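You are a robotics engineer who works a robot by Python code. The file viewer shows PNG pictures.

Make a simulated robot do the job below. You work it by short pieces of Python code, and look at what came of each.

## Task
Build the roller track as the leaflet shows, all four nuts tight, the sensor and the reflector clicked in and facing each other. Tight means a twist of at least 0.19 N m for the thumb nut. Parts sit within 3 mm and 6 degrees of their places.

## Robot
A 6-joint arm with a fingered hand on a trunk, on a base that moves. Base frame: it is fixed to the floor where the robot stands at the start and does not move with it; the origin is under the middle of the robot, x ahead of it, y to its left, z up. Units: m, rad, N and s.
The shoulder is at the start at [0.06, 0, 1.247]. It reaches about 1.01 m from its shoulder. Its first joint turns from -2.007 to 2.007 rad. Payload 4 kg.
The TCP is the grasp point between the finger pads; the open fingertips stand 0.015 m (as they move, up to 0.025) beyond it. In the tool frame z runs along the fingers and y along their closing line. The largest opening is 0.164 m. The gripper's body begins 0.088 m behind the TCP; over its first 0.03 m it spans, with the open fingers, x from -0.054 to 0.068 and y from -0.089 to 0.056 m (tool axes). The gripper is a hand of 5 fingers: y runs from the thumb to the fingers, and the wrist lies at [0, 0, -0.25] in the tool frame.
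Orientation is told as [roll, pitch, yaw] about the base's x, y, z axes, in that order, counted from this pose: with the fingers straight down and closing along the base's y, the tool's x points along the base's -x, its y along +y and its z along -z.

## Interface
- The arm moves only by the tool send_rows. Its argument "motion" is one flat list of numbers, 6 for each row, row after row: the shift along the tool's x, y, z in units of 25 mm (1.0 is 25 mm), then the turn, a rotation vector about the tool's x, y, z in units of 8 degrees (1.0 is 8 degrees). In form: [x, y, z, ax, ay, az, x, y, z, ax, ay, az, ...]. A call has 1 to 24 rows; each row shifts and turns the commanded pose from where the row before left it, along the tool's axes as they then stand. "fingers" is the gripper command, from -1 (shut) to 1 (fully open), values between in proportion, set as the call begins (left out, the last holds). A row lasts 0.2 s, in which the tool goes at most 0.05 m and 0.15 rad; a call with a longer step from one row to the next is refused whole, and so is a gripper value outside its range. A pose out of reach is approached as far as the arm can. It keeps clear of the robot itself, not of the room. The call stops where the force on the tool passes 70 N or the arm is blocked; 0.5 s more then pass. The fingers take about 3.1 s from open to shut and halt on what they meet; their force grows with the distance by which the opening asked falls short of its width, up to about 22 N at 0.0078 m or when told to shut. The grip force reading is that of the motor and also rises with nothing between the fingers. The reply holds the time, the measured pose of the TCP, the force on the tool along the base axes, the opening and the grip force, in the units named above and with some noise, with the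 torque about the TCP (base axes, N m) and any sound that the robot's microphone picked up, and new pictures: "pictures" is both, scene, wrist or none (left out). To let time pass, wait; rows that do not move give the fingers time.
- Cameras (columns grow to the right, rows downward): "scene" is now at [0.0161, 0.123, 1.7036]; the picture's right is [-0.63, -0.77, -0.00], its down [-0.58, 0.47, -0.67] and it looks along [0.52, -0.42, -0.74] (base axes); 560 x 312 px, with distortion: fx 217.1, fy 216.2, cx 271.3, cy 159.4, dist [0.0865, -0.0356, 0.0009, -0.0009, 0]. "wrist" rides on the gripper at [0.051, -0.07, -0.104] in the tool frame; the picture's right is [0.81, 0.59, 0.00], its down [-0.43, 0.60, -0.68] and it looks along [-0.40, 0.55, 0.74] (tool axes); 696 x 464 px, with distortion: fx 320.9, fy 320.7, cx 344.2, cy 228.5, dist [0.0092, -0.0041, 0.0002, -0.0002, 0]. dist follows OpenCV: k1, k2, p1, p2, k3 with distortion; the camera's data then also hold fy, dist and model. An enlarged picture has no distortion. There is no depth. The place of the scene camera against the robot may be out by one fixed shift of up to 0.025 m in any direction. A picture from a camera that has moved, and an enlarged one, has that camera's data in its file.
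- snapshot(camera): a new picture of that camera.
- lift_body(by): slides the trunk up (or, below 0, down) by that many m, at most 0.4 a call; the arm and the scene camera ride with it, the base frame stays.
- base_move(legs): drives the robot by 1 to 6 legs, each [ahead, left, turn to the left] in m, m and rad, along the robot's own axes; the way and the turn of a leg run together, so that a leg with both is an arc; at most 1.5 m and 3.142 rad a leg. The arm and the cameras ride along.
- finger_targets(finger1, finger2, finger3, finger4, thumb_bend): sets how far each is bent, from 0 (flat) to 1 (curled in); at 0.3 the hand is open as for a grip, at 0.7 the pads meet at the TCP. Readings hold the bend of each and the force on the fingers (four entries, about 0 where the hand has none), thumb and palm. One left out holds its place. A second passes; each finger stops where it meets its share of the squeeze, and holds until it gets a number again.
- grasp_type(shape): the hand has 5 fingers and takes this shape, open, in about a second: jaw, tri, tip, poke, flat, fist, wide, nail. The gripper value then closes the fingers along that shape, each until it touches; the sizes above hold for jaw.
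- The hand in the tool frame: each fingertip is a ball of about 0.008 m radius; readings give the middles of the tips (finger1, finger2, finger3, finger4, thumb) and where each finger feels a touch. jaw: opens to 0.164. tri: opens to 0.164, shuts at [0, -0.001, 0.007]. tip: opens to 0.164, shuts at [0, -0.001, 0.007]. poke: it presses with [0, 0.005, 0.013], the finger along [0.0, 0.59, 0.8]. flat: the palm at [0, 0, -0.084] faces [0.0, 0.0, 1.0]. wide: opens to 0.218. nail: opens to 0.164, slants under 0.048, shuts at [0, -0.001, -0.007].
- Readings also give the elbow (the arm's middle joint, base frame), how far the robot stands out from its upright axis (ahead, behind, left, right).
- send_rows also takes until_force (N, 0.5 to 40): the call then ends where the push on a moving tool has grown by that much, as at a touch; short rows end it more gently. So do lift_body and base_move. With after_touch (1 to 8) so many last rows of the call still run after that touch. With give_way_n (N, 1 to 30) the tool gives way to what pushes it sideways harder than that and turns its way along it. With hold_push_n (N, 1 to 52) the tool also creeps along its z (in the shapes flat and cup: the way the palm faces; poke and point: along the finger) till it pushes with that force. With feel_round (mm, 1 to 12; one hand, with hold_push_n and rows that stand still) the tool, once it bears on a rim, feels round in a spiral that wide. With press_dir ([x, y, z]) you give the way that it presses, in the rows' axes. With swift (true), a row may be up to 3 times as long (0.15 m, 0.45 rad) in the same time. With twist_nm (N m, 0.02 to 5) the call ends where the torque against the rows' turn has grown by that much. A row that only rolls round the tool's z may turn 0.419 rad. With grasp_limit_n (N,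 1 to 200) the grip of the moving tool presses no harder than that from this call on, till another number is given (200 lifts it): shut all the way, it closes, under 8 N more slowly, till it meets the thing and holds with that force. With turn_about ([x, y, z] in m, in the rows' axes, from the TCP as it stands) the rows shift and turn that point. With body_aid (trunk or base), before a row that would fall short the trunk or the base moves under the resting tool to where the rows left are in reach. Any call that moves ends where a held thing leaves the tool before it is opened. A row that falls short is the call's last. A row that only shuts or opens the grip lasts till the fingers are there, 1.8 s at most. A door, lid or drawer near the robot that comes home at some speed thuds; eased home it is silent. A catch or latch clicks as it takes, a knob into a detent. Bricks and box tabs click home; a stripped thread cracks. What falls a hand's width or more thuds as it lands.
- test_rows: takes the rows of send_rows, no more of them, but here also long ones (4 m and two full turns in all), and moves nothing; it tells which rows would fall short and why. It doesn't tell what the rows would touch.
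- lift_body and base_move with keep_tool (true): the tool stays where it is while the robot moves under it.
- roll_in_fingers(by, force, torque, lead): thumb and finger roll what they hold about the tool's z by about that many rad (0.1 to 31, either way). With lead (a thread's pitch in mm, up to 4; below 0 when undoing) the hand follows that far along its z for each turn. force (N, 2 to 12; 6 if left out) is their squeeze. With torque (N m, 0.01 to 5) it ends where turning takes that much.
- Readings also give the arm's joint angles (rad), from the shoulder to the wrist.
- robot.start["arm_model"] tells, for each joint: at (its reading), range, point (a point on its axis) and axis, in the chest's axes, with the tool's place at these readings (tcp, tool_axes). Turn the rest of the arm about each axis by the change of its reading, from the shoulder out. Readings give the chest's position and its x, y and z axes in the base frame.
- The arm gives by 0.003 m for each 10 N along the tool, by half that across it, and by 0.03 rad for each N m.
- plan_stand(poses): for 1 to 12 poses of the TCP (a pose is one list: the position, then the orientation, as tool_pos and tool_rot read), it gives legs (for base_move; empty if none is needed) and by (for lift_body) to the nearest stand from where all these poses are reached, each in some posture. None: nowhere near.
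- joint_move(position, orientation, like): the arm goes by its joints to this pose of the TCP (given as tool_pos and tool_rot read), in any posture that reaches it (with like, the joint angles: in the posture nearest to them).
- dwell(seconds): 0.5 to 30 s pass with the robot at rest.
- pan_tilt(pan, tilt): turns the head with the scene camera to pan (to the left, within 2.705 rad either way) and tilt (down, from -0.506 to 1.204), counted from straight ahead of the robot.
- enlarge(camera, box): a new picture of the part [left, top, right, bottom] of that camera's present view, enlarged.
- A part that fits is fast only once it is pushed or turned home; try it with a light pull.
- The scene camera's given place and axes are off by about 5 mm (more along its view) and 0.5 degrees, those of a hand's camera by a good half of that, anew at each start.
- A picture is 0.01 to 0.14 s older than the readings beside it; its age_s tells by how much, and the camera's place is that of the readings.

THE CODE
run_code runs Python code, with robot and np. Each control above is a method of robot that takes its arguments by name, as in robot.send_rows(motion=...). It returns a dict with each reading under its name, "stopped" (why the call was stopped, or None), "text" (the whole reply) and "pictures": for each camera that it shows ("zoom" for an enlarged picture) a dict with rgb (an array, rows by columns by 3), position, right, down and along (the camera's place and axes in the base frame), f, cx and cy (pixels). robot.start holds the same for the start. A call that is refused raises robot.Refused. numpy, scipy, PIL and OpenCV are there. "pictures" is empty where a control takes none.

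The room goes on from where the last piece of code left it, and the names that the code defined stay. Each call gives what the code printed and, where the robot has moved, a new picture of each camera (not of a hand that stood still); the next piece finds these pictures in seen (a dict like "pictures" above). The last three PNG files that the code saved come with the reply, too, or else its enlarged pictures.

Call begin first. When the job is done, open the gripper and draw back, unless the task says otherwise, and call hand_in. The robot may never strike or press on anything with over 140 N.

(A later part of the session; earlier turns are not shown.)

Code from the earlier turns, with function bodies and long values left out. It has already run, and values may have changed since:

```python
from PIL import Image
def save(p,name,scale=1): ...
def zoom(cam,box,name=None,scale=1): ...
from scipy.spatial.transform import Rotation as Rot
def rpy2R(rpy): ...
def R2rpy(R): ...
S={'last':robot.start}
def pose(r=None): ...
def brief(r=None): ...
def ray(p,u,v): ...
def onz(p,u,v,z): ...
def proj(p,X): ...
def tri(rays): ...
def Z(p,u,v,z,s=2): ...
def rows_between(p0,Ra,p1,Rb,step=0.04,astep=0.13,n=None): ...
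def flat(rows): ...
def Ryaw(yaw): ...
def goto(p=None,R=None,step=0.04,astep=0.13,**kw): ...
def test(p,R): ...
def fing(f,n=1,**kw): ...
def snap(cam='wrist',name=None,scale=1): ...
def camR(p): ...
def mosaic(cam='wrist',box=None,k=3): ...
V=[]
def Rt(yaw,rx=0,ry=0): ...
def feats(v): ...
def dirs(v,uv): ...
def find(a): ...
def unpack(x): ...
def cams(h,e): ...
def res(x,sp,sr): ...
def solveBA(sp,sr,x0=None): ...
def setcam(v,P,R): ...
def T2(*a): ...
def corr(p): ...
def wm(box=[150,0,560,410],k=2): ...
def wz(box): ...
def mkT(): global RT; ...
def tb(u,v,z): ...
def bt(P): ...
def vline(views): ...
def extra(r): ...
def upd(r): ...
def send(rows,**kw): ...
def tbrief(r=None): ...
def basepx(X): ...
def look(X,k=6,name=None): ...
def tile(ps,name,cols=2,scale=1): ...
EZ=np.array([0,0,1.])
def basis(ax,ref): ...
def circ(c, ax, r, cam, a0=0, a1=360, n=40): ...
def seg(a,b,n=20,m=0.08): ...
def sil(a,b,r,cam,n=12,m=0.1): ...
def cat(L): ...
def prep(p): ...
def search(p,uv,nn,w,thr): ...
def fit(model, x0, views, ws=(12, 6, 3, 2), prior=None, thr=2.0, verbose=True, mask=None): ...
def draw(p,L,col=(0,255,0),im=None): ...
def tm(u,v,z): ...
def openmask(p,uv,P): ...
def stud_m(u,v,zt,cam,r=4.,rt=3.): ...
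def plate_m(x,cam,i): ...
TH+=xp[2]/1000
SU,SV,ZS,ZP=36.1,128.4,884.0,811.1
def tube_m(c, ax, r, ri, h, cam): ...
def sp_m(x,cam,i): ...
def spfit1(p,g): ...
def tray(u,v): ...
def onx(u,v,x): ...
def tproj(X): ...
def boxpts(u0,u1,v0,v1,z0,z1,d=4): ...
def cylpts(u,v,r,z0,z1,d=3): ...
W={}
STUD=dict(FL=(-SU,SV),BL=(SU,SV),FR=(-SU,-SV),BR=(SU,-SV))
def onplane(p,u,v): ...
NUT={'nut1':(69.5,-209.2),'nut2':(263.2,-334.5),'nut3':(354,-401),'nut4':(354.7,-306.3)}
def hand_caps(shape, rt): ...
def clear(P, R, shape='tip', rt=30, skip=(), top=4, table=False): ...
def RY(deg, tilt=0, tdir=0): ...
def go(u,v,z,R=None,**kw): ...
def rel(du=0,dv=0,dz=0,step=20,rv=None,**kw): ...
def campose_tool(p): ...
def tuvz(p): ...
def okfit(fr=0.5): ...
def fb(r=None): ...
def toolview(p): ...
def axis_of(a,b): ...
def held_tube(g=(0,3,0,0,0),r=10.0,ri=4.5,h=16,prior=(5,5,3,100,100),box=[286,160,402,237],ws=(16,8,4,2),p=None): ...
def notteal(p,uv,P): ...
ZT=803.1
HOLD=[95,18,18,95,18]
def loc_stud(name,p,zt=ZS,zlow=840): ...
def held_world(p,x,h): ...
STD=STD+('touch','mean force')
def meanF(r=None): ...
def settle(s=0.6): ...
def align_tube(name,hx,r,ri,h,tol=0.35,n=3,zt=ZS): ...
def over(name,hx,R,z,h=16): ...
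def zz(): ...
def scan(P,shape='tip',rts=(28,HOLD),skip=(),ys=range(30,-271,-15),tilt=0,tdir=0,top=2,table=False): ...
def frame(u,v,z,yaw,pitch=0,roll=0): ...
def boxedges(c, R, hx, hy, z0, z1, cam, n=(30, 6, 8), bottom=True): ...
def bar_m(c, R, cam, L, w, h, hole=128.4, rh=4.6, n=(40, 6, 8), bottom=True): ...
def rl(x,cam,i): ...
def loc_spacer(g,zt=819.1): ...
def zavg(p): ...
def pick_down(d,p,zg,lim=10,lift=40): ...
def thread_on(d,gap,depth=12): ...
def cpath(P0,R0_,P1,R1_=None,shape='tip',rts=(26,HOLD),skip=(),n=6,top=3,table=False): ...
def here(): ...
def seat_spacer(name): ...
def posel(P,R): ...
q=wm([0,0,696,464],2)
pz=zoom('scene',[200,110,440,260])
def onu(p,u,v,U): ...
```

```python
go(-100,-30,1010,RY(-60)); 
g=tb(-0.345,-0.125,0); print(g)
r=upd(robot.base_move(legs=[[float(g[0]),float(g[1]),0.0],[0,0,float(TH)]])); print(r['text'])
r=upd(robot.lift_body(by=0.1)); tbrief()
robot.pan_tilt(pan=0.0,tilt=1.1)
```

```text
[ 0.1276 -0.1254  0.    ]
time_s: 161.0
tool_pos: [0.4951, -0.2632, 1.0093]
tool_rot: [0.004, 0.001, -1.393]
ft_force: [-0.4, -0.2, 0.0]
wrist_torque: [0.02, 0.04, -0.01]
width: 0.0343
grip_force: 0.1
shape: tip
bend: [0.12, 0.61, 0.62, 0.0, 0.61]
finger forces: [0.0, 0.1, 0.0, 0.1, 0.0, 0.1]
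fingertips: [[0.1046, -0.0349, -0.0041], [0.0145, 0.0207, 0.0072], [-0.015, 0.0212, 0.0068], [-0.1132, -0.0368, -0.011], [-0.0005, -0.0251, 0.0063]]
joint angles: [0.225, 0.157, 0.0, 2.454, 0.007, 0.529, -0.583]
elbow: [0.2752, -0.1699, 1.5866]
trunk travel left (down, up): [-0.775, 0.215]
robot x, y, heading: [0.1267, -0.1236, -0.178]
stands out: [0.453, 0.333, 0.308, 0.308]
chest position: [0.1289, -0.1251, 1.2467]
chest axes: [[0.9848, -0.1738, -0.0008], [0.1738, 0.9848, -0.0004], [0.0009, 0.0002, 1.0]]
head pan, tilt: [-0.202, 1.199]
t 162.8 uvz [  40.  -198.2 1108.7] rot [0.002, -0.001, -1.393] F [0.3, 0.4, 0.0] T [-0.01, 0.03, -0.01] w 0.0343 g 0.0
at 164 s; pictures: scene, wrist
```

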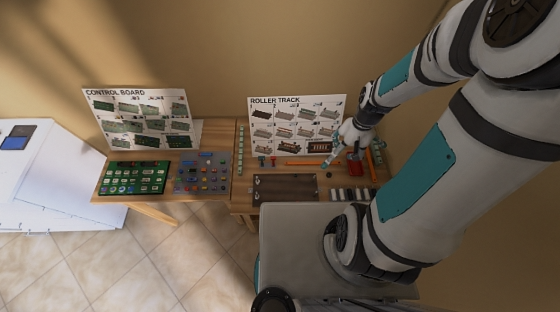

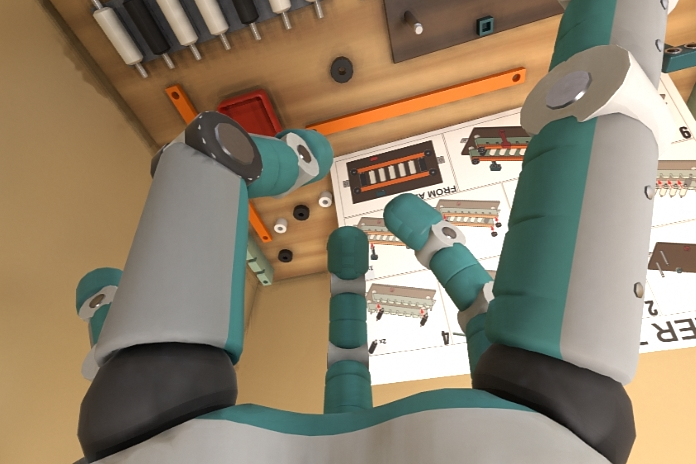

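```python
fing(1.0); go(-20,-150,1030,RY(-50)); settle()
q=wm([150,0,560,410],2)
xq=fit(lambda x,cam,i: plate_m([x[0],x[1],x[2],80.1,150.3,811.1+x[3],SU,SV,ZS+x[3],4,3],cam,i),[0,0,0,0],[q],mask=openmask)
def shoulder():
    r=S['last']; return bt(np.array(r['chest position'])+0.06*np.array(r['chest axes'][0]))*1000
def elbow_of(wr,sh):
    d=wr-sh; D=np.linalg.norm(d); L1,L2=355,406
    if D>L1+L2-2: return None
    a=(L1*L1-L2*L2+D*D)/(2*D); hh=np.sqrt(max(L1*L1-a*a,0)); e=d/D; up=np.array([0,0,1.])-e*e[2]; up/=np.linalg.norm(up)
    return sh+a*e+hh*up
print(S['last']['chest axes'],shoulder(),elbow_of(here()+RT.T@pose()[1]@[0,0,-250],shoulder()),bt(S['last']['elbow'])*1000)
def clear(P,R,shape='tip',rt=30,skip=(),top=4,table=False):
    Rl=RT.T@R; out=[]
    caps=[(P+Rl@a,P+Rl@b,r,n) for a,b,r,n in hand_caps(shape,rt)]
    wr=P+Rl@[0,0,-250]; el=elbow_of(wr,S.get('sh',None) if S.get('sh',None) is not None else shoulder())
    if el is None: out.append((-99.,'reach',''))
    else: caps.append((wr,el,55,'forearm'))
    for k,Q in W.items():
        if k in skip: continue
        Q=Q[np.linalg.norm(Q[:,:2]-P[:2],axis=1)<280]
        if not len(Q): continue
        best=(1e9,'')
        for a,b,r,n in caps:
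            d=b-a; t=np.clip((Q-a)@d/(d@d),0,1); m=np.linalg.norm(Q-a-t[:,None]*d,axis=1).min()-r
            if m<best[0]: best=(m,n)
        out.append((round(float(best[0]),1),k,best[1]))
    for k,fn in [('wallR',lambda X:X[1]+503),('wallB',lambda X:450-X[0])]+([('table',lambda X:X[2]-ZT)] if table else []):
        m=min((min(fn(a),fn(b))-r,n) for a,b,r,n in caps); out.append((round(float(m[0]),1),k,m[1]))
    return sorted(out)[:top]
W['railR']=boxpts(118,395,-460,-443,803,838,3)
W['leaffoot']=boxpts(180,378,-261,160,803,806,5)
S['sh']=shoulder()-[0,0,100]
scan([280.5,-378.4,819],skip=('sp3',),rts=(25,HOLD),ys=range(60,-271,-15))
print(); scan([280.5,-378.4,819],shape='jaw',skip=('sp3',),rts=(25,),ys=range(60,-271,-15))
```

```text
>> out of reach, approached as far as the arm can: row 2 (row 2: joint 3 at its end (1 is at the shoulder); short by 0.008 m and 0.017 rad)
STOPPED: None
fit [-0.23  0.96 -0.71  0.08] sd [0.74 0.24 3.6  1.44] inl 84 / 256 med 0.25
[[0.9848, -0.1737, -0.0008], [0.1737, 0.9848, -0.0007], [0.0009, 0.0005, 1.0]] [-284.3597 -123.086  1345.952 ] [-165.0328 -143.2823 1679.6857] [-165.349  -141.9131 1679.6   ]
60 [(-7.2, 'nut4', 'f4.2'), (-3.3, 'nut2', 'f3.2')]
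45 [(-7.2, 'railR', 'f1.1'), (-1.9, 'nut2', 'f3.2')]
30 [(-9.9, 'railR', 'f1.1'), (-8.0, 'railR', 'f1.2')]
15 [(-7.2, 'railR', 'f1.2'), (-3.5, 'bar2', 'f1.2')]
0 [(-7.0, 'bar2', 'f1.2'), (-5.0, 'nut3', 'f4.2')]
-15 [(-7.3, 'railR', 'f4.2'), (-3.3, 'nut2', 'f2.2')]
-30 [(-10.0, 'railR', 'f4.1'), (-8.0, 'railR', 'f4.2')]
-45 [(-7.3, 'railR', 'f4.1'), (-6.4, 'tray', 'f1.2')]
-60 [(-2.2, 'tray', 'f1.2'), (-0.2, 'railR', 'f4.1')]
-75 [(-1.2, 'wallR', 'f4.2'), (1.5, 'railR', 'f4.1')]
-90 [(-8.1, 'sp4', 'f1.2'), (-2.3, 'railR', 'f4.1')]
-105 [(-10.0, 'railR', 'f4.1'), (-2.5, 'railR', 'f4.1')]
-120 [(-10.4, 'railR', 'f4.1'), (-7.7, 'railR', 'f4.2')]
-135 [(-6.6, 'bar2', 'f4.2'), (-2.9, 'bar2', 'f3.2')]
-150 [(-5.7, 'nut4', 'f1.2'), (-3.2, 'bar2', 'f3.2')]
-165 [(-8.5, 'tray', 'f4.2'), (-5.9, 'tray', 'f4.2')]
-180 [(-8.0, 'tray', 'f4.2'), (-5.2, 'tray', 'f4.2')]
-195 [(-5.7, 'tray', 'f4.2'), (-1.8, 'bar2', 'f2.2')]
-210 [(-3.5, 'nut3', 'f1.2'), (-3.1, 'bar2', 'f2.2')]
-225 [(-7.4, 'sp4', 'f4.2'), (-2.9, 'bar2', 'f2.2')]
-240 [(-10.2, 'railR', 'f1.1'), (-7.6, 'railR', 'f1.2')]
-255 [(-9.9, 'railR', 'f1.1'), (-2.4, 'railR', 'f1.1')]
-270 [(-2.3, 'railR', 'f1.1'), (4.3, 'wallR', 'f1.2')]

60 [(-3.3, 'nut2', 'f3.2'), (-2.8, 'bar2', 'f1.2')]
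45 [(-1.9, 'nut2', 'f3.2'), (-0.7, 'bar2', 'f1.2')]
30 [(-0.2, 'bar2', 'f5.2'), (2.8, 'nut2', 'f3.2')]
15 [(-2.5, 'bar2', 'f5.2'), (3.6, 'nut2', 'f2.2')]
0 [(-3.2, 'bar2', 'f5.2'), (-1.5, 'nut2', 'f2.2')]
-15 [(-3.3, 'nut2', 'f2.2'), (-2.6, 'bar2', 'f5.2')]
-30 [(-1.3, 'nut2', 'f2.2'), (-0.1, 'bar2', 'f5.2')]
-45 [(-0.7, 'bar2', 'f4.2'), (4.0, 'nut2', 'f2.2')]
-60 [(-2.9, 'bar2', 'f4.2'), (2.4, 'nut2', 'f1.2')]
-75 [(-3.2, 'bar2', 'f4.2'), (-2.2, 'nut2', 'f1.2')]
-90 [(-3.2, 'nut2', 'f1.2'), (-2.1, 'bar2', 'f4.2')]
-105 [(-0.4, 'nut2', 'f1.2'), (0.4, 'bar2', 'f4.2')]
-120 [(-1.3, 'bar2', 'f3.2'), (5.3, 'nut2', 'f1.2')]
-135 [(-2.9, 'bar2', 'f3.2'), (0.9, 'leaflet', 'cam')]
-150 [(-3.2, 'bar2', 'f3.2'), (-2.7, 'nut2', 'f5.2')]
-165 [(-3.0, 'nut2', 'f5.2'), (-1.7, 'bar2', 'f3.2')]
-180 [(0.7, 'nut2', 'f5.2'), (1.2, 'bar2', 'f3.2')]
-195 [(-1.8, 'bar2', 'f2.2'), (6.3, 'nut2', 'f4.2')]
-210 [(-3.1, 'bar2', 'f2.2'), (0.2, 'nut2', 'f4.2')]
-225 [(-3.0, 'nut2', 'f4.2'), (-2.9, 'bar2', 'f2.2')]
-240 [(-2.4, 'nut2', 'f4.2'), (-1.4, 'bar2', 'f2.2')]
-255 [(0.4, 'bar2', 'f1.2'), (1.7, 'nut2', 'f4.2')]
-270 [(-2.1, 'bar2', 'f1.2'), (4.9, 'nut2', 'f3.2')]
at 168 s; pictures: scene, wrist, 338_zoom.png, 339_zoom.png, 340_zoom.png
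```

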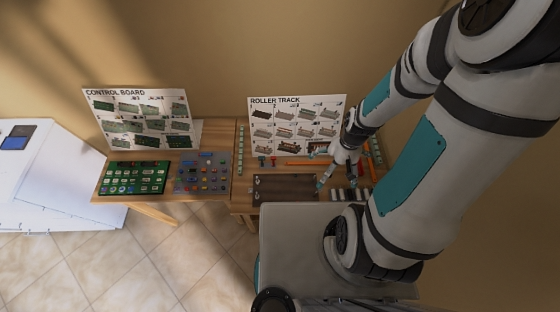

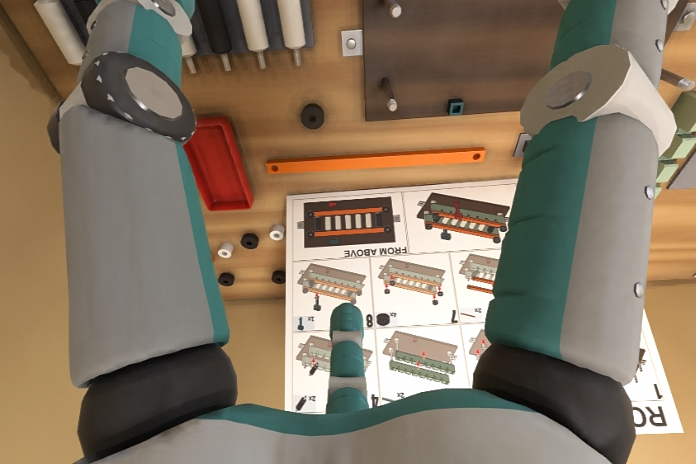

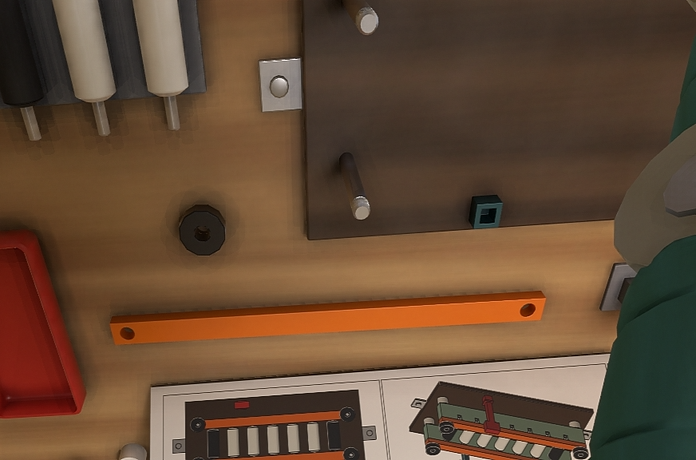

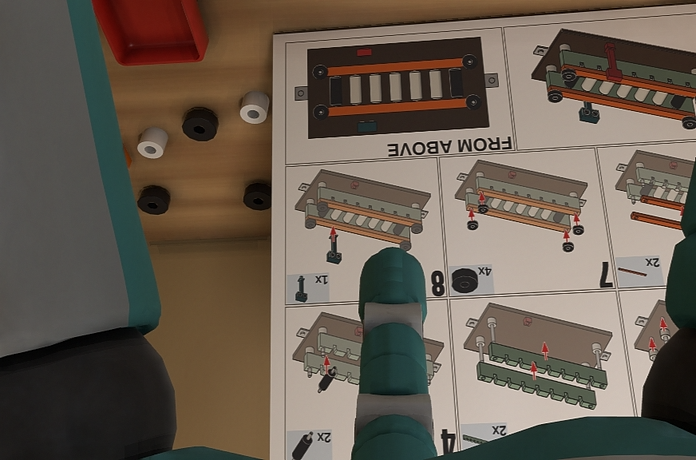

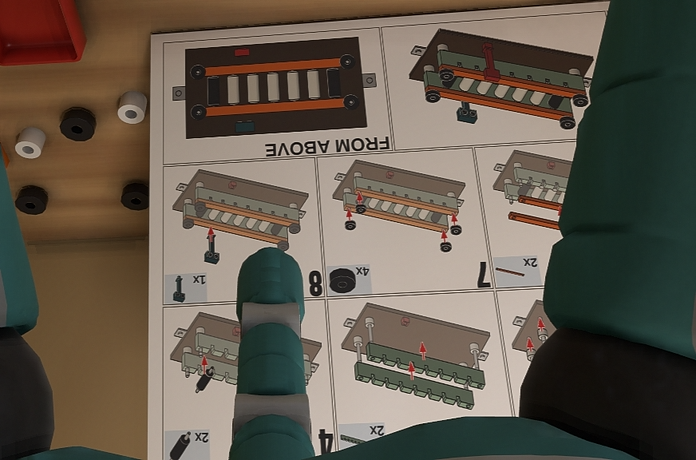

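```python
S['sh']=None
upd(robot.lift_body(by=0.04))
r=upd(robot.grasp_type(shape='jaw')); r=fing(0.0)
print(cpath(here(),pose()[1],[170,-375,1000],RY(-50),'jaw',(48,)), cpath([170,-375,1000],RY(-50),[250,-378,900],RY(-45),'jaw',(48,)))
go(170,-375,1000,RY(-50)); go(250,-378,900,RY(-45),step=0.025); settle(); tbrief()
C1=wm([220,60,480,300],4); save(C1,'a.png')
```

```text
[(49.8, 'wallR', 'f4.0'), (103.5, 'leaflet', 'f2.1'), (148.3, 'railR', 'f4.2')] [(32.5, 'leaflet', 'f2.0'), (49.4, 'wallR', 'f4.0'), (50.8, 'railR', 'f4.2')]
t 177.3 uvz [ 249.6 -374.3  900.5] rot [0.001, 0.005, -0.962] F [0.8, 0.4, -0.2] T [0.02, 0.03, -0.02] w 0.0821 g 0.0
at 177 s; pictures: scene, wrist, a.png
```

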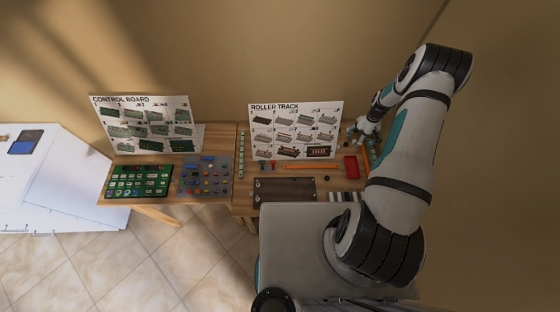

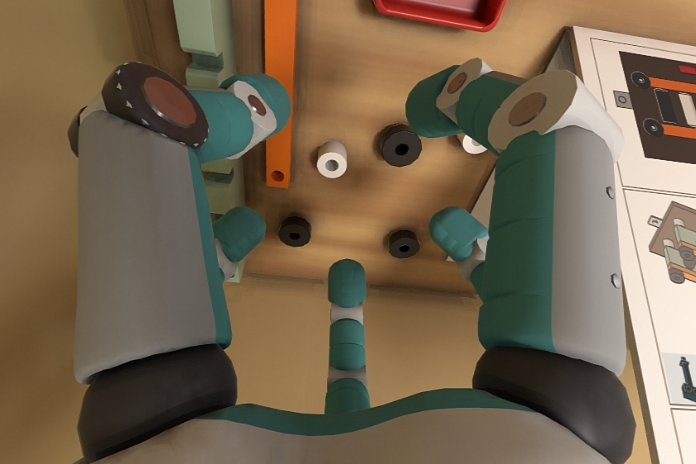

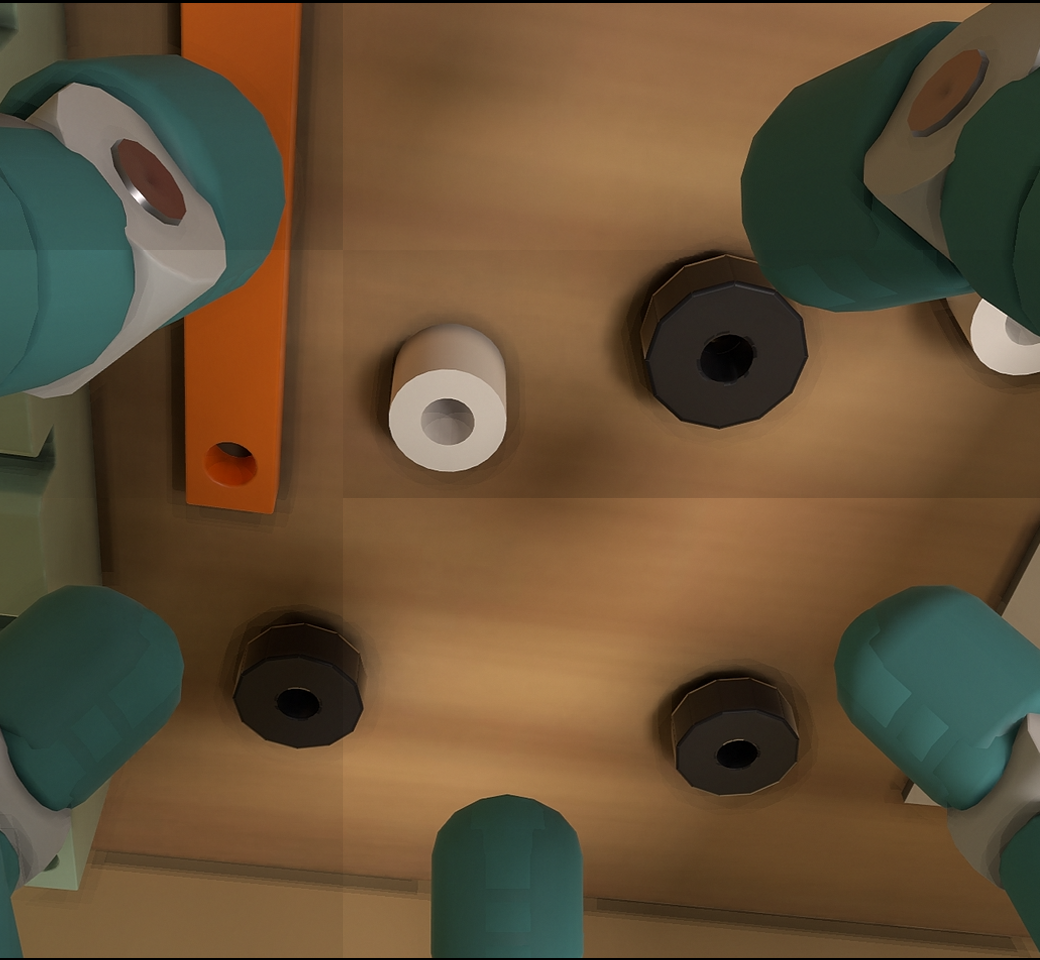

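```python
def tubefit(views,g,r,ri,h,prior=(20,20,0.6),ws=(24,12,6,3)):
    m=lambda x,cam,i: tube_m(tm(x[0],x[1],x[2]),EZ,r/1000,ri/1000,h/1000,cam)
    return fit(m,g,views,ws=ws,prior=prior,mask=notteal)
g=bt(onz(C1,447,421,0.8191))*1000; s3=tubefit([C1],g,10.03,4.52,16)
def nut_m(x,cam,i): return tube_m(tm(x[0],x[1],x[2]),EZ,x[3]/1000,x[4]/1000,x[5]/1000,cam)
for k,px in [('nut2',(727,356)),('nut3',(297,703)),('nut4',(737,753))]:
    g=bt(onz(C1,*px,0.8151))*1000
    x=fit(nut_m,[*g,13,4.2,12],[C1],ws=(16,8,4),prior=(5,5,0.5,2,1,3),mask=notteal); NUT[k]=tuple(x[:2]); W[k]=cylpts(x[0],x[1],13.3,803,815)
print('bar2 hole',bt(onz(C1,231,464,0.8111))*1000,'edge',bt(onz(C1,275,512,0.8111))*1000,bt(onz(C1,293,10,0.8111))*1000,bt(onz(C1,187,503,0.8111))*1000)
print('leaf foot corner',bt(onz(C1,905,803,0.805))*1000)
W['bar2']=boxpts(32,308,-424.5,-408.5,803,811,3)
scan([s3[0],s3[1],819.5],shape='jaw',skip=('sp3',),rts=(23,),ys=range(-20,-60,-5),top=3)
```

```text
fit [ 278.54 -379.83  818.98] sd [0.28 0.06 0.48] inl 95 / 96 med 0.13
fit [ 261.82 -334.97  815.1    13.3     4.36   10.47] sd [0.26 0.15 0.5  0.08 0.07 0.41] inl 71 / 96 med 0.49
fit [ 352.62 -402.07  815.1    13.29    4.31   10.2 ] sd [0.5  0.09 0.5  0.1  0.11 0.32] inl 66 / 96 med 0.61
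fit [ 353.82 -307.06  815.1    13.29    4.28   10.38] sd [0.5  0.23 0.5  0.11 0.11 0.31] inl 69 / 96 med 0.51
bar2 hole [ 297.9271 -417.1801  811.1   ] edge [ 307.3889 -408.8946  811.1   ] [ 219.9795 -409.4619  811.1   ] [ 307.7844 -425.1696  811.1   ]
leaf foot corner [ 373.9023 -258.6102  805.    ]
-20 [(-1.7, 'bar2', 'f5.2'), (0.4, 'nut2', 'f2.2'), (12.3, 'railR', 'f5.1')]
-25 [(-1.1, 'bar2', 'f5.2'), (1.1, 'nut2', 'f2.2'), (13.6, 'railR', 'f5.1')]
-30 [(-0.2, 'bar2', 'f5.2'), (1.9, 'nut2', 'f2.2'), (15.2, 'railR', 'f5.1')]
-35 [(0.9, 'bar2', 'f5.2'), (3.2, 'nut2', 'f2.2'), (17.0, 'railR', 'f5.1')]
-40 [(0.3, 'bar2', 'f4.2'), (4.7, 'nut2', 'f2.2'), (15.9, 'railR', 'f4.1')]
-45 [(-0.7, 'bar2', 'f4.2'), (6.4, 'nut2', 'f2.2'), (14.2, 'railR', 'f4.1')]
-50 [(-1.5, 'bar2', 'f4.2'), (8.3, 'nut2', 'f2.2'), (12.7, 'railR', 'f4.1')]
-55 [(-2.0, 'bar2', 'f4.2'), (7.7, 'nut2', 'f1.2'), (11.6, 'railR', 'f4.1')]
at 177 s; pictures: none, as the robot has not moved
```

```python
r=fing(-0.62); fb()
go(s3[0],s3[1],880,RY(-36)); go(s3[0],s3[1],836,RY(-36),step=0.012); settle(0.8)
s,p,im=loc_spacer(s3); d=s[:2]-tuvz(p)[:2]; print(d,tuvz(p),here()); Image.fromarray(im).save('a.png'); fb()
```

```text
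w 0.0307 g 0.1 ff [0.1, 0.1, 0.0, 0.1, 0.1, 0.0] tips [[17.8, -6.0, 4.4], [10.9, 15.2, 3.9], [-10.4, 15.4, 4.9], [-19.5, -5.7, 4.0], [-0.3, -20.6, 4.7]]
fit [ 278.97 -378.32  819.25] sd [0.23 0.09 0.35] inl 76 / 96 med 0.22
[ 0.3481 -0.1444] [ 278.617  -378.1747  834.875 ] [ 278.8717 -378.5675  834.6   ]
w 0.0311 g 0.0 ff [0.0, 0.0, 0.0, 0.0, 0.0, 0.1] tips [[22.1, -7.1, 5.8], [12.8, 19.1, 6.2], [-13.0, 17.7, 6.0], [-21.8, -7.3, 5.6], [-0.2, -24.0, 7.0]]
at 182 s; pictures: scene, wrist, a.png
```

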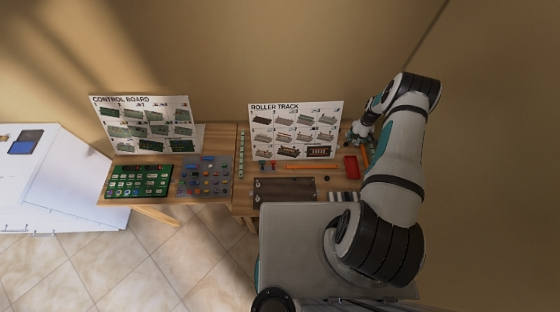

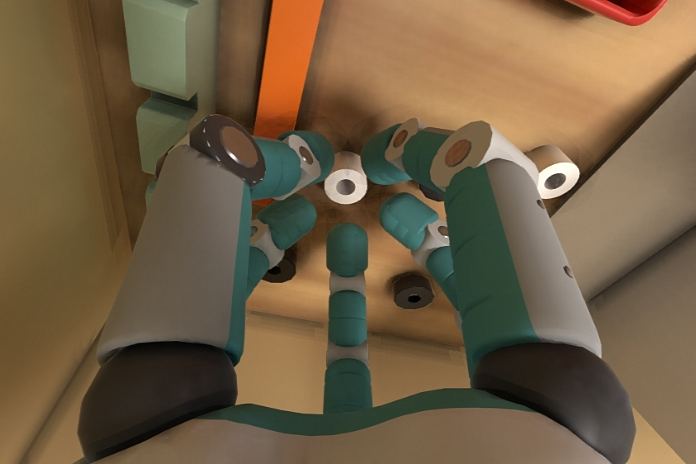

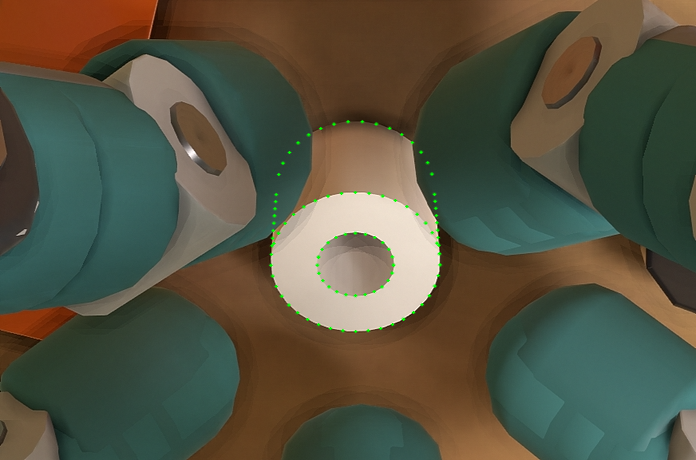

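```python
pick_down(d,p,819.5,lim=10,lift=30)
settle()
hx,p,im=held_tube((0.5,0.5,-1,0,0),r=10.03,ri=4.52); tile([im,p],'a.png')
```

```text
t 183.4 uvz [ 278.2 -380.3  819. ] rot [0.002, -0.002, -0.803] F [-0.3, 0.5, -0.7] T [-0.01, 0.02, 0.03] w 0.0311 g 0.1
w 0.0139 g 10.0 ff [9.5, 10.0, 10.3, 8.5, 10.2, 0.1] tips [[14.1, -4.0, 7.3], [8.8, 12.6, 6.6], [-9.5, 12.2, 6.3], [-14.3, -4.4, 6.0], [0.2, -14.7, 6.5]]
t 186.9 uvz [ 276.8 -380.3  850.2] rot [-0.004, 0.004, -0.801] F [0.3, 0.1, -0.1] T [0.0, 0.0, 0.05] w 0.0139 g 9.2
w 0.0139 g 9.2 ff [9.6, 9.8, 10.4, 8.3, 10.3, 0.1] tips [[14.1, -4.0, 7.3], [8.8, 12.6, 6.6], [-9.5, 12.2, 6.3], [-14.3, -4.4, 6.0], [0.2, -14.7, 6.5]]
fit [ 1.03 -0.24 -1.24 14.5   6.74] sd [ 0.33  0.47  0.72 20.37 10.22] inl 38 / 132 med 0.17
at 187 s; pictures: scene, wrist, a.png
```

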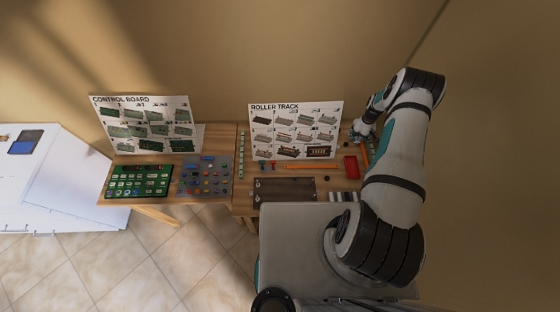

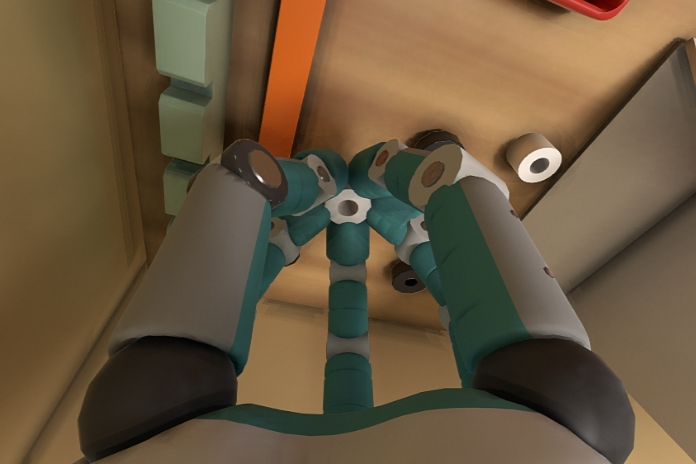

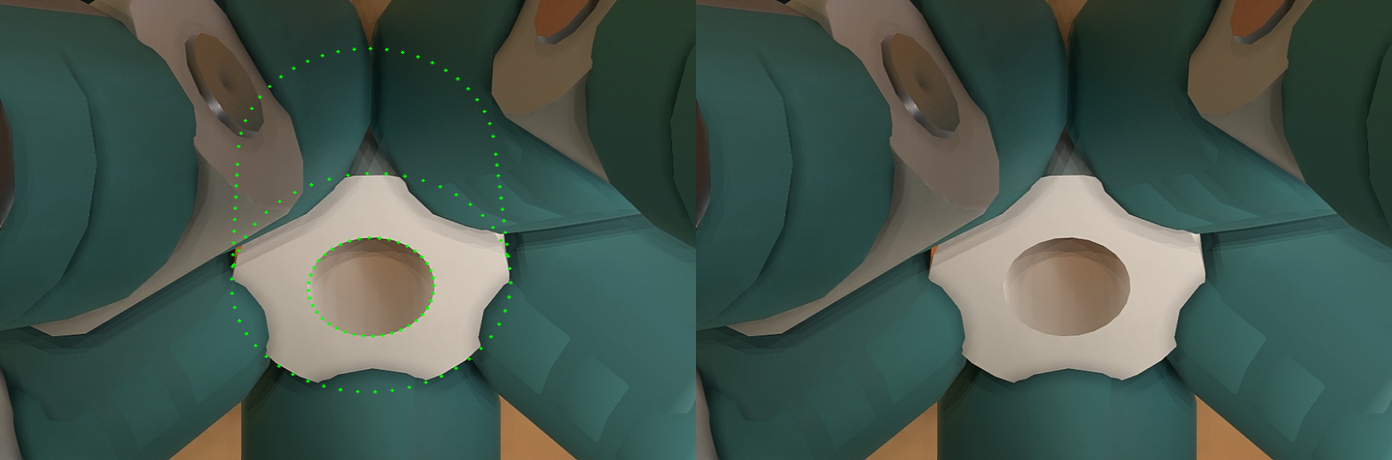

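```python
del W['sp3']
scan([SU,-SV,828],shape='jaw',skip=('studBR','plate'),rts=(23,),ys=range(0,-91,-15))
rel(-20,0,950-zz()); go(110,-350,960,RY(-45)); over('BR',hx,RY(-50),960)
def align_tube(name,hx,r,ri,h,tol=0.35,n=3,zt=ZS,box=[262,115,436,231],fr=0.2):
    for k in range(n):
        settle(0.8); p=wz(box)
        hx,_,im=held_tube(hx,r=r,ri=ri,h=h,p=p,prior=(2,2,0.7,20,20),ws=(10,6,4,2)); okfit(fr); b,ax=held_world(p,hx,h)
        st,im2=loc_stud(name,p); okfit(0.35); d=st[:2]-b[:2]; print(' err',np.round(d,2),'gap',round(b[2]-st[2],1),'ax',ax)
        assert np.abs(d).max()<6
        if np.linalg.norm(d)<tol or k==n-1: break
        rel(d[0]*0.8,d[1]*0.8,0)
    tile([im,im2],'a.png')
    return hx,d,b[2]-st[2]
over('BR',hx,RY(-50),938)
hx,d,gap=align_tube('BR',hx,10.03,4.52,16,box=[250,100,445,230])
```

```text
0 [(8.9, 'studFR', 'f1.0'), (18.4, 'rollers', 'f5.1')]
-15 [(-0.9, 'studFR', 'f1.0'), (13.5, 'rollers', 'f5.1')]
-30 [(3.9, 'studFR', 'f1.0'), (13.6, 'rollers', 'f5.1')]
-45 [(17.5, 'studFR', 'f1.0'), (18.3, 'rollers', 'f5.1')]
-60 [(20.5, 'studFR', 'f5.0'), (24.4, 'rollers', 'f4.1')]
-75 [(6.3, 'studFR', 'f5.0'), (17.1, 'rollers', 'f4.1')]
-90 [(-1.4, 'studFR', 'f5.0'), (13.0, 'rollers', 'f4.1')]
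fit [ 0.79 -0.19 -1.3  16.09  8.37] sd [ 0.29  0.38  0.59 16.68 13.06] inl 36 / 132 med 0.16
fit [  36.92 -128.21  884.08] sd [0.31 0.05 0.57] inl 96 / 102 med 0.26
 err [ 0.79 -0.4 ] gap 40.4 ax [-0.0033  0.0214  0.9998]
fit [ 0.78 -0.23 -1.25 14.18 11.67] sd [ 0.28  0.38  0.57 15.18 12.48] inl 40 / 132 med 0.15
fit [  36.07 -127.68  883.96] sd [0.31 0.05 0.56] inl 95 / 102 med 0.2
 err [0.33 0.52] gap 39.2 ax [0.0013 0.0201 0.9998]
fit [ 0.75 -0.28 -1.23 13.6  13.45] sd [ 0.3   0.4   0.61 15.19 14.51] inl 39 / 132 med 0.14
fit [  35.97 -128.71  884.05] sd [0.32 0.05 0.57] inl 90 / 102 med 0.3
 err [ 0.72 -0.25] gap 39.1 ax [0.0026 0.0217 0.9998]
at 197 s; pictures: scene, wrist, a.png
```

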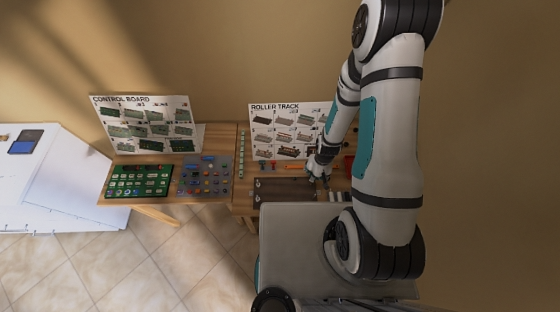

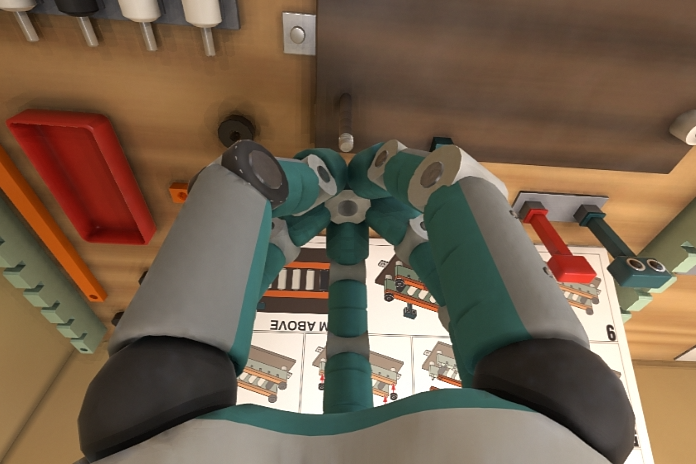

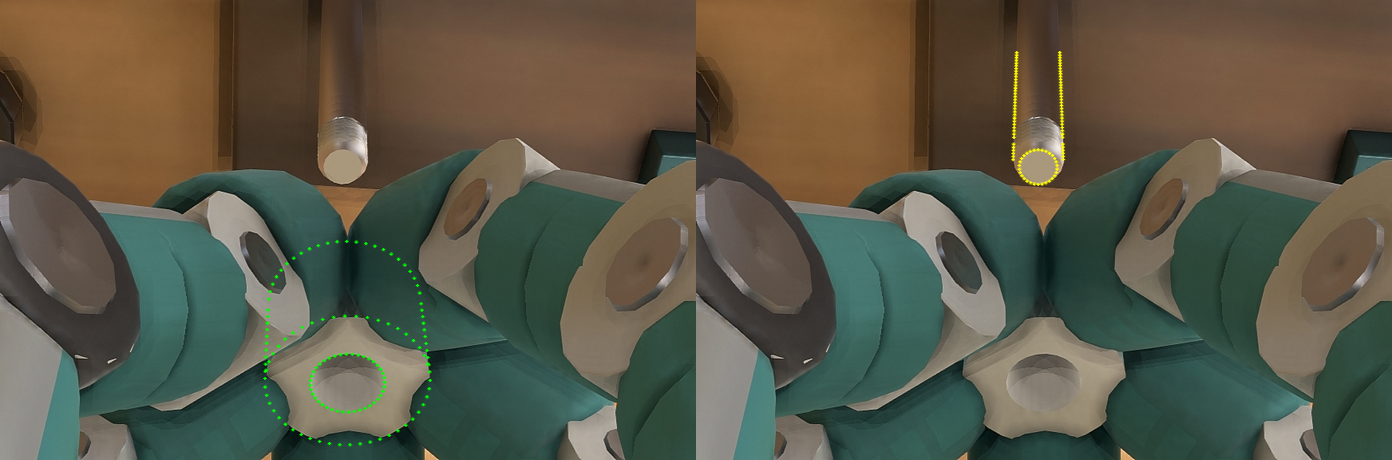

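```python
r=thread_on(d*0.7,gap)
p=wz([286,160,402,237]); save(p,'a.png')
assert not r['stopped']
seat_spacer('BR')
```

```text
>> stopped in row 3: the force on the tool changed by as much as was asked; the commanded pose now lies on the row's line, as far along as the tool got
STOPPED: stopped in row 3: the force on the tool changed by as much as was asked; the commanded pose now lies on the row's line, as far along as the tool got
t 199.1 uvz [  37.7 -127.8  899.7] rot [0.002, 0.002, -1.042] F [-0.2, -0.4, -0.4] T [-0.01, 0.01, 0.0] w 0.0128 g 10.1
[-1.3775 -0.2502  1.45  ]
Traceback (most recent call last):
  File "code48", line 4, in <module>
    assert not r['stopped']
           ^^^^^^^^^^^^^^^^
AssertionError
at 200 s; pictures: scene, wrist, a.png
```

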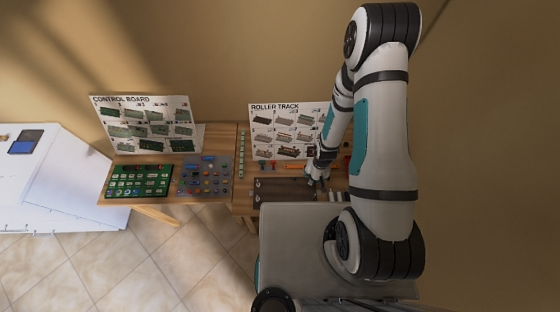

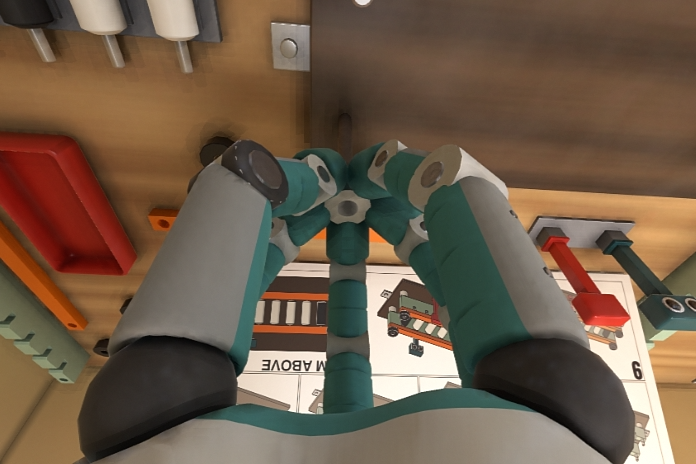

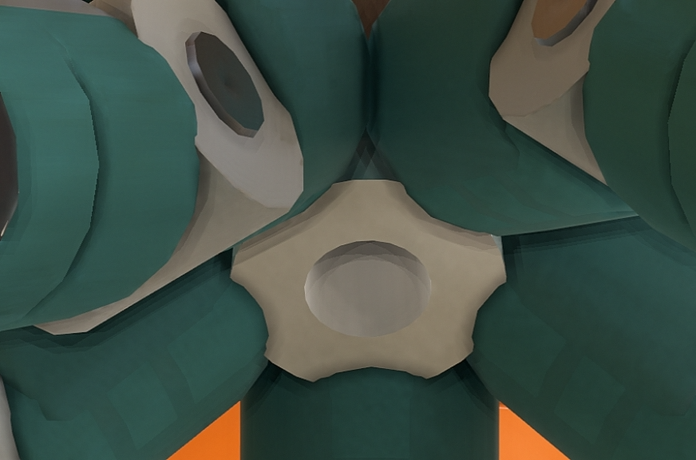

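```python
def upd(r):
    S['last']=r
    for l in r['text'].split('\n'):
        if not l.startswith(STD) and not l.startswith('stopped in row'): print('  >>',l)
    return r
def send(rows,**kw):
    r=None
    for i in range(0,len(rows),24):
        r=upd(robot.send_rows(motion=flat(rows[i:i+24]),**kw))
        if r['stopped'] or 'out of reach' in r['text']: 
            print('  STOP:',(r['stopped'] or '')[:60]); break
    return r
def sink(ztarget,step=2,f=3,tries=5,gain=0.5,F0=np.zeros(3)):
    for k in range(tries):
        r=rel(0,0,ztarget-zz(),step=step,until_force=f); settle(0.8); F=meanF()-F0
        print('  z',round(zz(),1),'F',np.round(F,2))
        if zz()<ztarget+1.5 and abs(F[2])<2: return True
        l=np.linalg.norm(F[:2])
        if l>0.5: d=F[:2]/l*min(0.9,max(0.5,gain*l)); rel(d[0],d[1],0.3)
        elif F[2]>2: return False
    return False
rel(-0.8,-0.15,0)
ok=sink(886); print(ok)
p=wz([286,160,402,237]); save(p,'a.png')
```

```text
STOP: stopped in row 2: the force on the tool changed by as much a
  z 899.2 F [-0.36 -0.21  0.1 ]
  STOP: stopped in row 5: the force on the tool changed by as much a
  z 893.6 F [-2.69 -0.36 -0.76]
  z 884.6 F [-1.05 -1.27  0.28]
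True
at 207 s; pictures: scene, wrist, a.png
```

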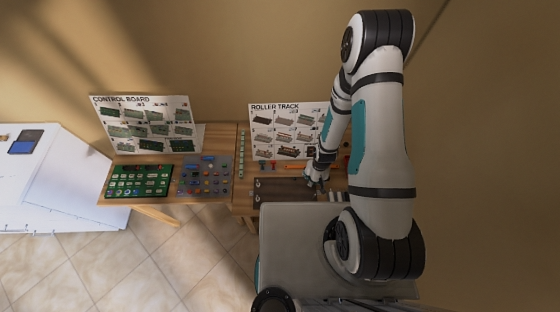

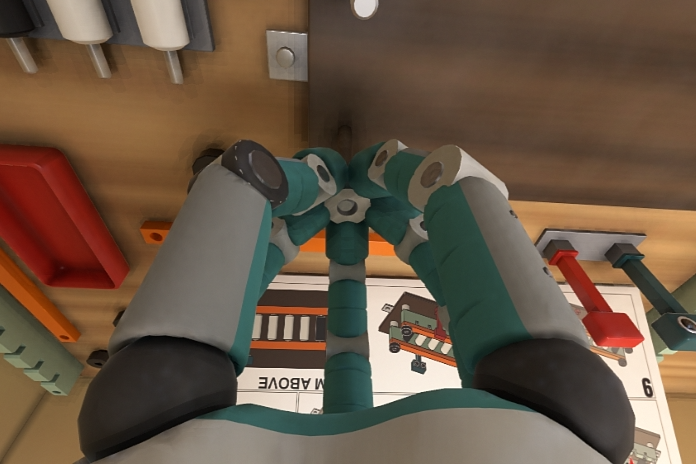

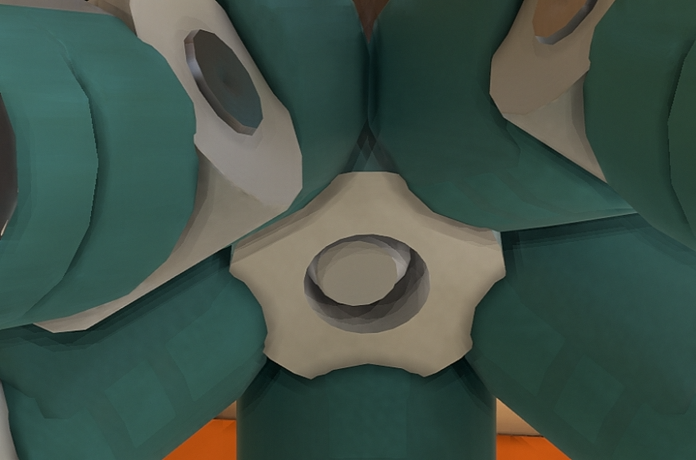

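```python
rel(-0.3,-0.4,0)
def seat_spacer(name,zend=828.5):
    ok=sink(zend,step=5,f=5); tbrief()
    assert zz()<832
    fing(-0.55); rel(0,0,95,step=12); tbrief()
    p=look(tm(*STUD[name],835),3,'b.png')
seat_spacer('BR')
# best tilted grasp for the spacer beside the leaflet
res_=[]
for tilt in(14,17,20):
    for tdir in(-110,-90,-70):
        for y in range(-130,20,8):
            c=clear(np.array([246,-289,822.]),RY(y,tilt,tdir),'jaw',22,skip=('sp4',),top=3)
            res_.append((c[0][0],tilt,tdir,y,c))
for t in(14,17,20):
    for x in sorted([a for a in res_ if a[1]==t],reverse=True)[:5]: print(x[1:])
```

```text
z 828.6 F [0.   0.09 0.42]
t 210.5 uvz [  35.5 -129.3  828.6] rot [0.002, 0.002, -1.042] F [0.4, 0.1, 0.8] T [0.02, 0.0, 0.03] w 0.013 g 9.9
t 213.9 uvz [  34.7 -128.4  924. ] rot [0.002, 0.002, -1.042] F [-0.7, -0.6, 0.8] T [-0.01, -0.03, 0.0] w 0.0361 g 0.1
(14, -70, -50, [(-1.6, 'leaflet', 'palm'), (-0.5, 'nut2', 'f4.2'), (6.2, 'leaffoot', 'f2.2')])
(14, -70, -122, [(-1.6, 'leaflet', 'palm'), (-0.5, 'nut2', 'f3.2'), (6.2, 'leaffoot', 'f1.2')])
(14, -90, -50, [(-4.8, 'leaflet', 'palm'), (-0.2, 'nut2', 'f4.2'), (6.9, 'leaffoot', 'f2.2')])
(14, -90, -122, [(-4.8, 'leaflet', 'palm'), (-0.2, 'nut2', 'f3.2'), (6.9, 'leaffoot', 'f1.2')])
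(14, -70, -42, [(-5.6, 'leaflet', 'palm'), (0.5, 'nut2', 'f4.2'), (6.5, 'leaffoot', 'f2.2')])
(17, -70, -42, [(-0.5, 'nut2', 'f4.2'), (-0.4, 'leaflet', 'palm'), (7.5, 'leaffoot', 'f2.2')])
(17, -70, -114, [(-0.5, 'nut2', 'f3.2'), (-0.4, 'leaflet', 'palm'), (7.5, 'leaffoot', 'f1.2')])
(17, -90, -50, [(-1.1, 'nut2', 'f4.2'), (0.6, 'leaflet', 'palm'), (8.0, 'leaffoot', 'f2.2')])
(17, -90, -122, [(-1.1, 'nut2', 'f3.2'), (0.6, 'leaflet', 'palm'), (8.0, 'leaffoot', 'f1.2')])
(17, -70, -50, [(-1.5, 'nut2', 'f4.2'), (0.9, 'leaflet', 'f1.1'), (7.1, 'leaffoot', 'f2.2')])
(20, -70, -34, [(0.0, 'leaflet', 'f2.0'), (0.6, 'nut2', 'f4.2'), (8.8, 'leaffoot', 'f2.2')])
(20, -70, -106, [(0.0, 'leaflet', 'f1.0'), (0.6, 'nut2', 'f3.2'), (8.8, 'leaffoot', 'f1.2')])
(20, -70, -42, [(-1.5, 'nut2', 'f4.2'), (4.9, 'leaflet', 'palm'), (8.5, 'leaffoot', 'f2.2')])
(20, -70, -114, [(-1.5, 'nut2', 'f3.2'), (4.9, 'leaflet', 'palm'), (8.5, 'leaffoot', 'f1.2')])
(20, -90, -42, [(-1.5, 'leaflet', 'f2.0'), (-0.9, 'nut2', 'f4.2'), (9.3, 'leaffoot', 'f2.2')])
at 214 s; pictures: scene, wrist, b.png
```

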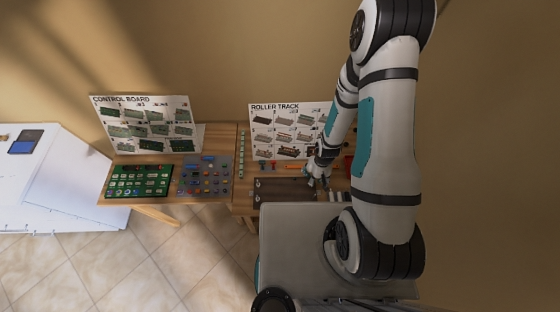

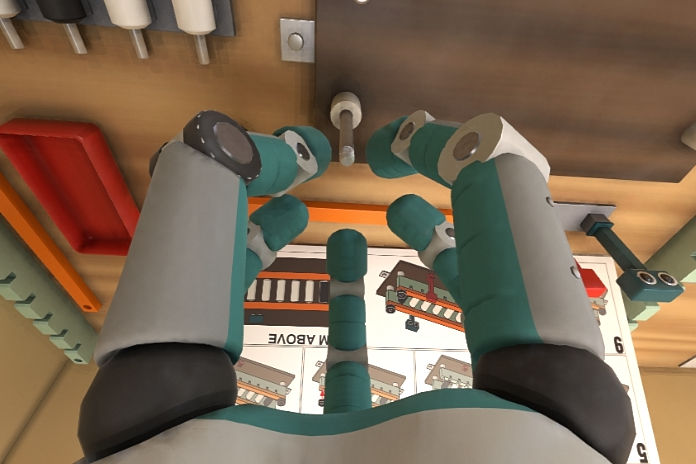

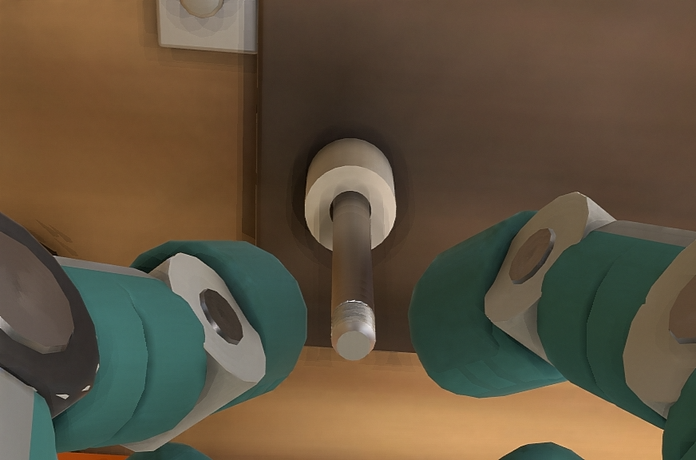

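```python
scan([*NUT['nut2'],818],shape='jaw',skip=('nut2',),rts=(27,),ys=range(0,-130,-10),top=3)
def loc_nut(g,zt=814.5,k=4):
    p=look(tm(g[0],g[1],zt-4),k)
    m=lambda x,cam,i: [circ(tm(*x[:3]),EZ,0.0133,cam,n=48),circ(tm(*x[:3]),EZ,0.0043,cam,n=24)]
    s=fit(m,[g[0],g[1],zt],[p],ws=(20,10,6,4),prior=(20,20,0.5),mask=notteal,thr=1.2)
    return s,p,draw(p,m(s,p['position'],0))
go(110,-340,950,RY(-50)); go(255,-340,900,RY(-50),step=0.03); go(*NUT['nut2'],838,RY(-50),step=0.015); settle(0.8)
s,p,im=loc_nut(NUT['nut2']); d=s[:2]-tuvz(p)[:2]; print(d,tuvz(p),here()); tile([im,p],'a.png'); fb()
```

```text
0 [(3.0, 'sp4', 'f2.2'), (14.1, 'leaflet', 'f2.0'), (21.8, 'tray', 'f1.1')]
-10 [(-0.2, 'sp4', 'f2.2'), (13.6, 'leaflet', 'f2.0'), (20.4, 'tray', 'f1.1')]
-20 [(-1.0, 'sp4', 'f2.2'), (15.0, 'leaflet', 'f2.0'), (20.1, 'tray', 'f1.1')]
-30 [(0.5, 'sp4', 'f2.2'), (16.1, 'leaflet', 'palm'), (20.8, 'tray', 'f1.1')]
-40 [(4.2, 'sp4', 'f2.2'), (18.1, 'leaflet', 'palm'), (22.7, 'tray', 'f1.1')]
-50 [(9.0, 'sp4', 'f2.2'), (21.1, 'leaflet', 'palm'), (25.7, 'tray', 'f1.1')]
-60 [(8.5, 'sp4', 'f1.2'), (20.1, 'leaflet', 'f1.0'), (25.1, 'tray', 'f5.1')]
-70 [(3.8, 'sp4', 'f1.2'), (14.7, 'leaflet', 'f1.0'), (22.3, 'tray', 'f5.1')]
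-80 [(0.3, 'sp4', 'f1.2'), (13.5, 'leaflet', 'f1.0'), (20.6, 'tray', 'f5.1')]
-90 [(-1.1, 'sp4', 'f1.2'), (14.6, 'leaflet', 'f1.0'), (20.0, 'tray', 'f5.1')]
-100 [(0.0, 'sp4', 'f1.2'), (15.9, 'leaflet', 'palm'), (20.6, 'tray', 'f5.1')]
-110 [(3.4, 'sp4', 'f1.2'), (17.3, 'leaflet', 'cam'), (22.3, 'tray', 'f5.1')]
-120 [(4.8, 'leaflet', 'cam'), (7.9, 'sp4', 'f1.2'), (25.1, 'tray', 'f5.1')]
fit [ 264.13 -333.72  814.44] sd [0.29 0.08 0.41] inl 32 / 72 med 0.95
[1.6621 1.9995] [ 262.4693 -335.7159  839.4346] [ 263.099  -337.5665  838.5   ]
w 0.0361 g 0.1 ff [0.0, 0.0, 0.1, 0.0, 0.0, 0.0] tips [[25.3, -7.8, 6.8], [15.8, 21.5, 7.2], [-15.6, 21.3, 7.1], [-25.3, -8.8, 5.7], [0.6, -26.2, 7.2]]
at 220 s; pictures: scene, wrist, a.png
```

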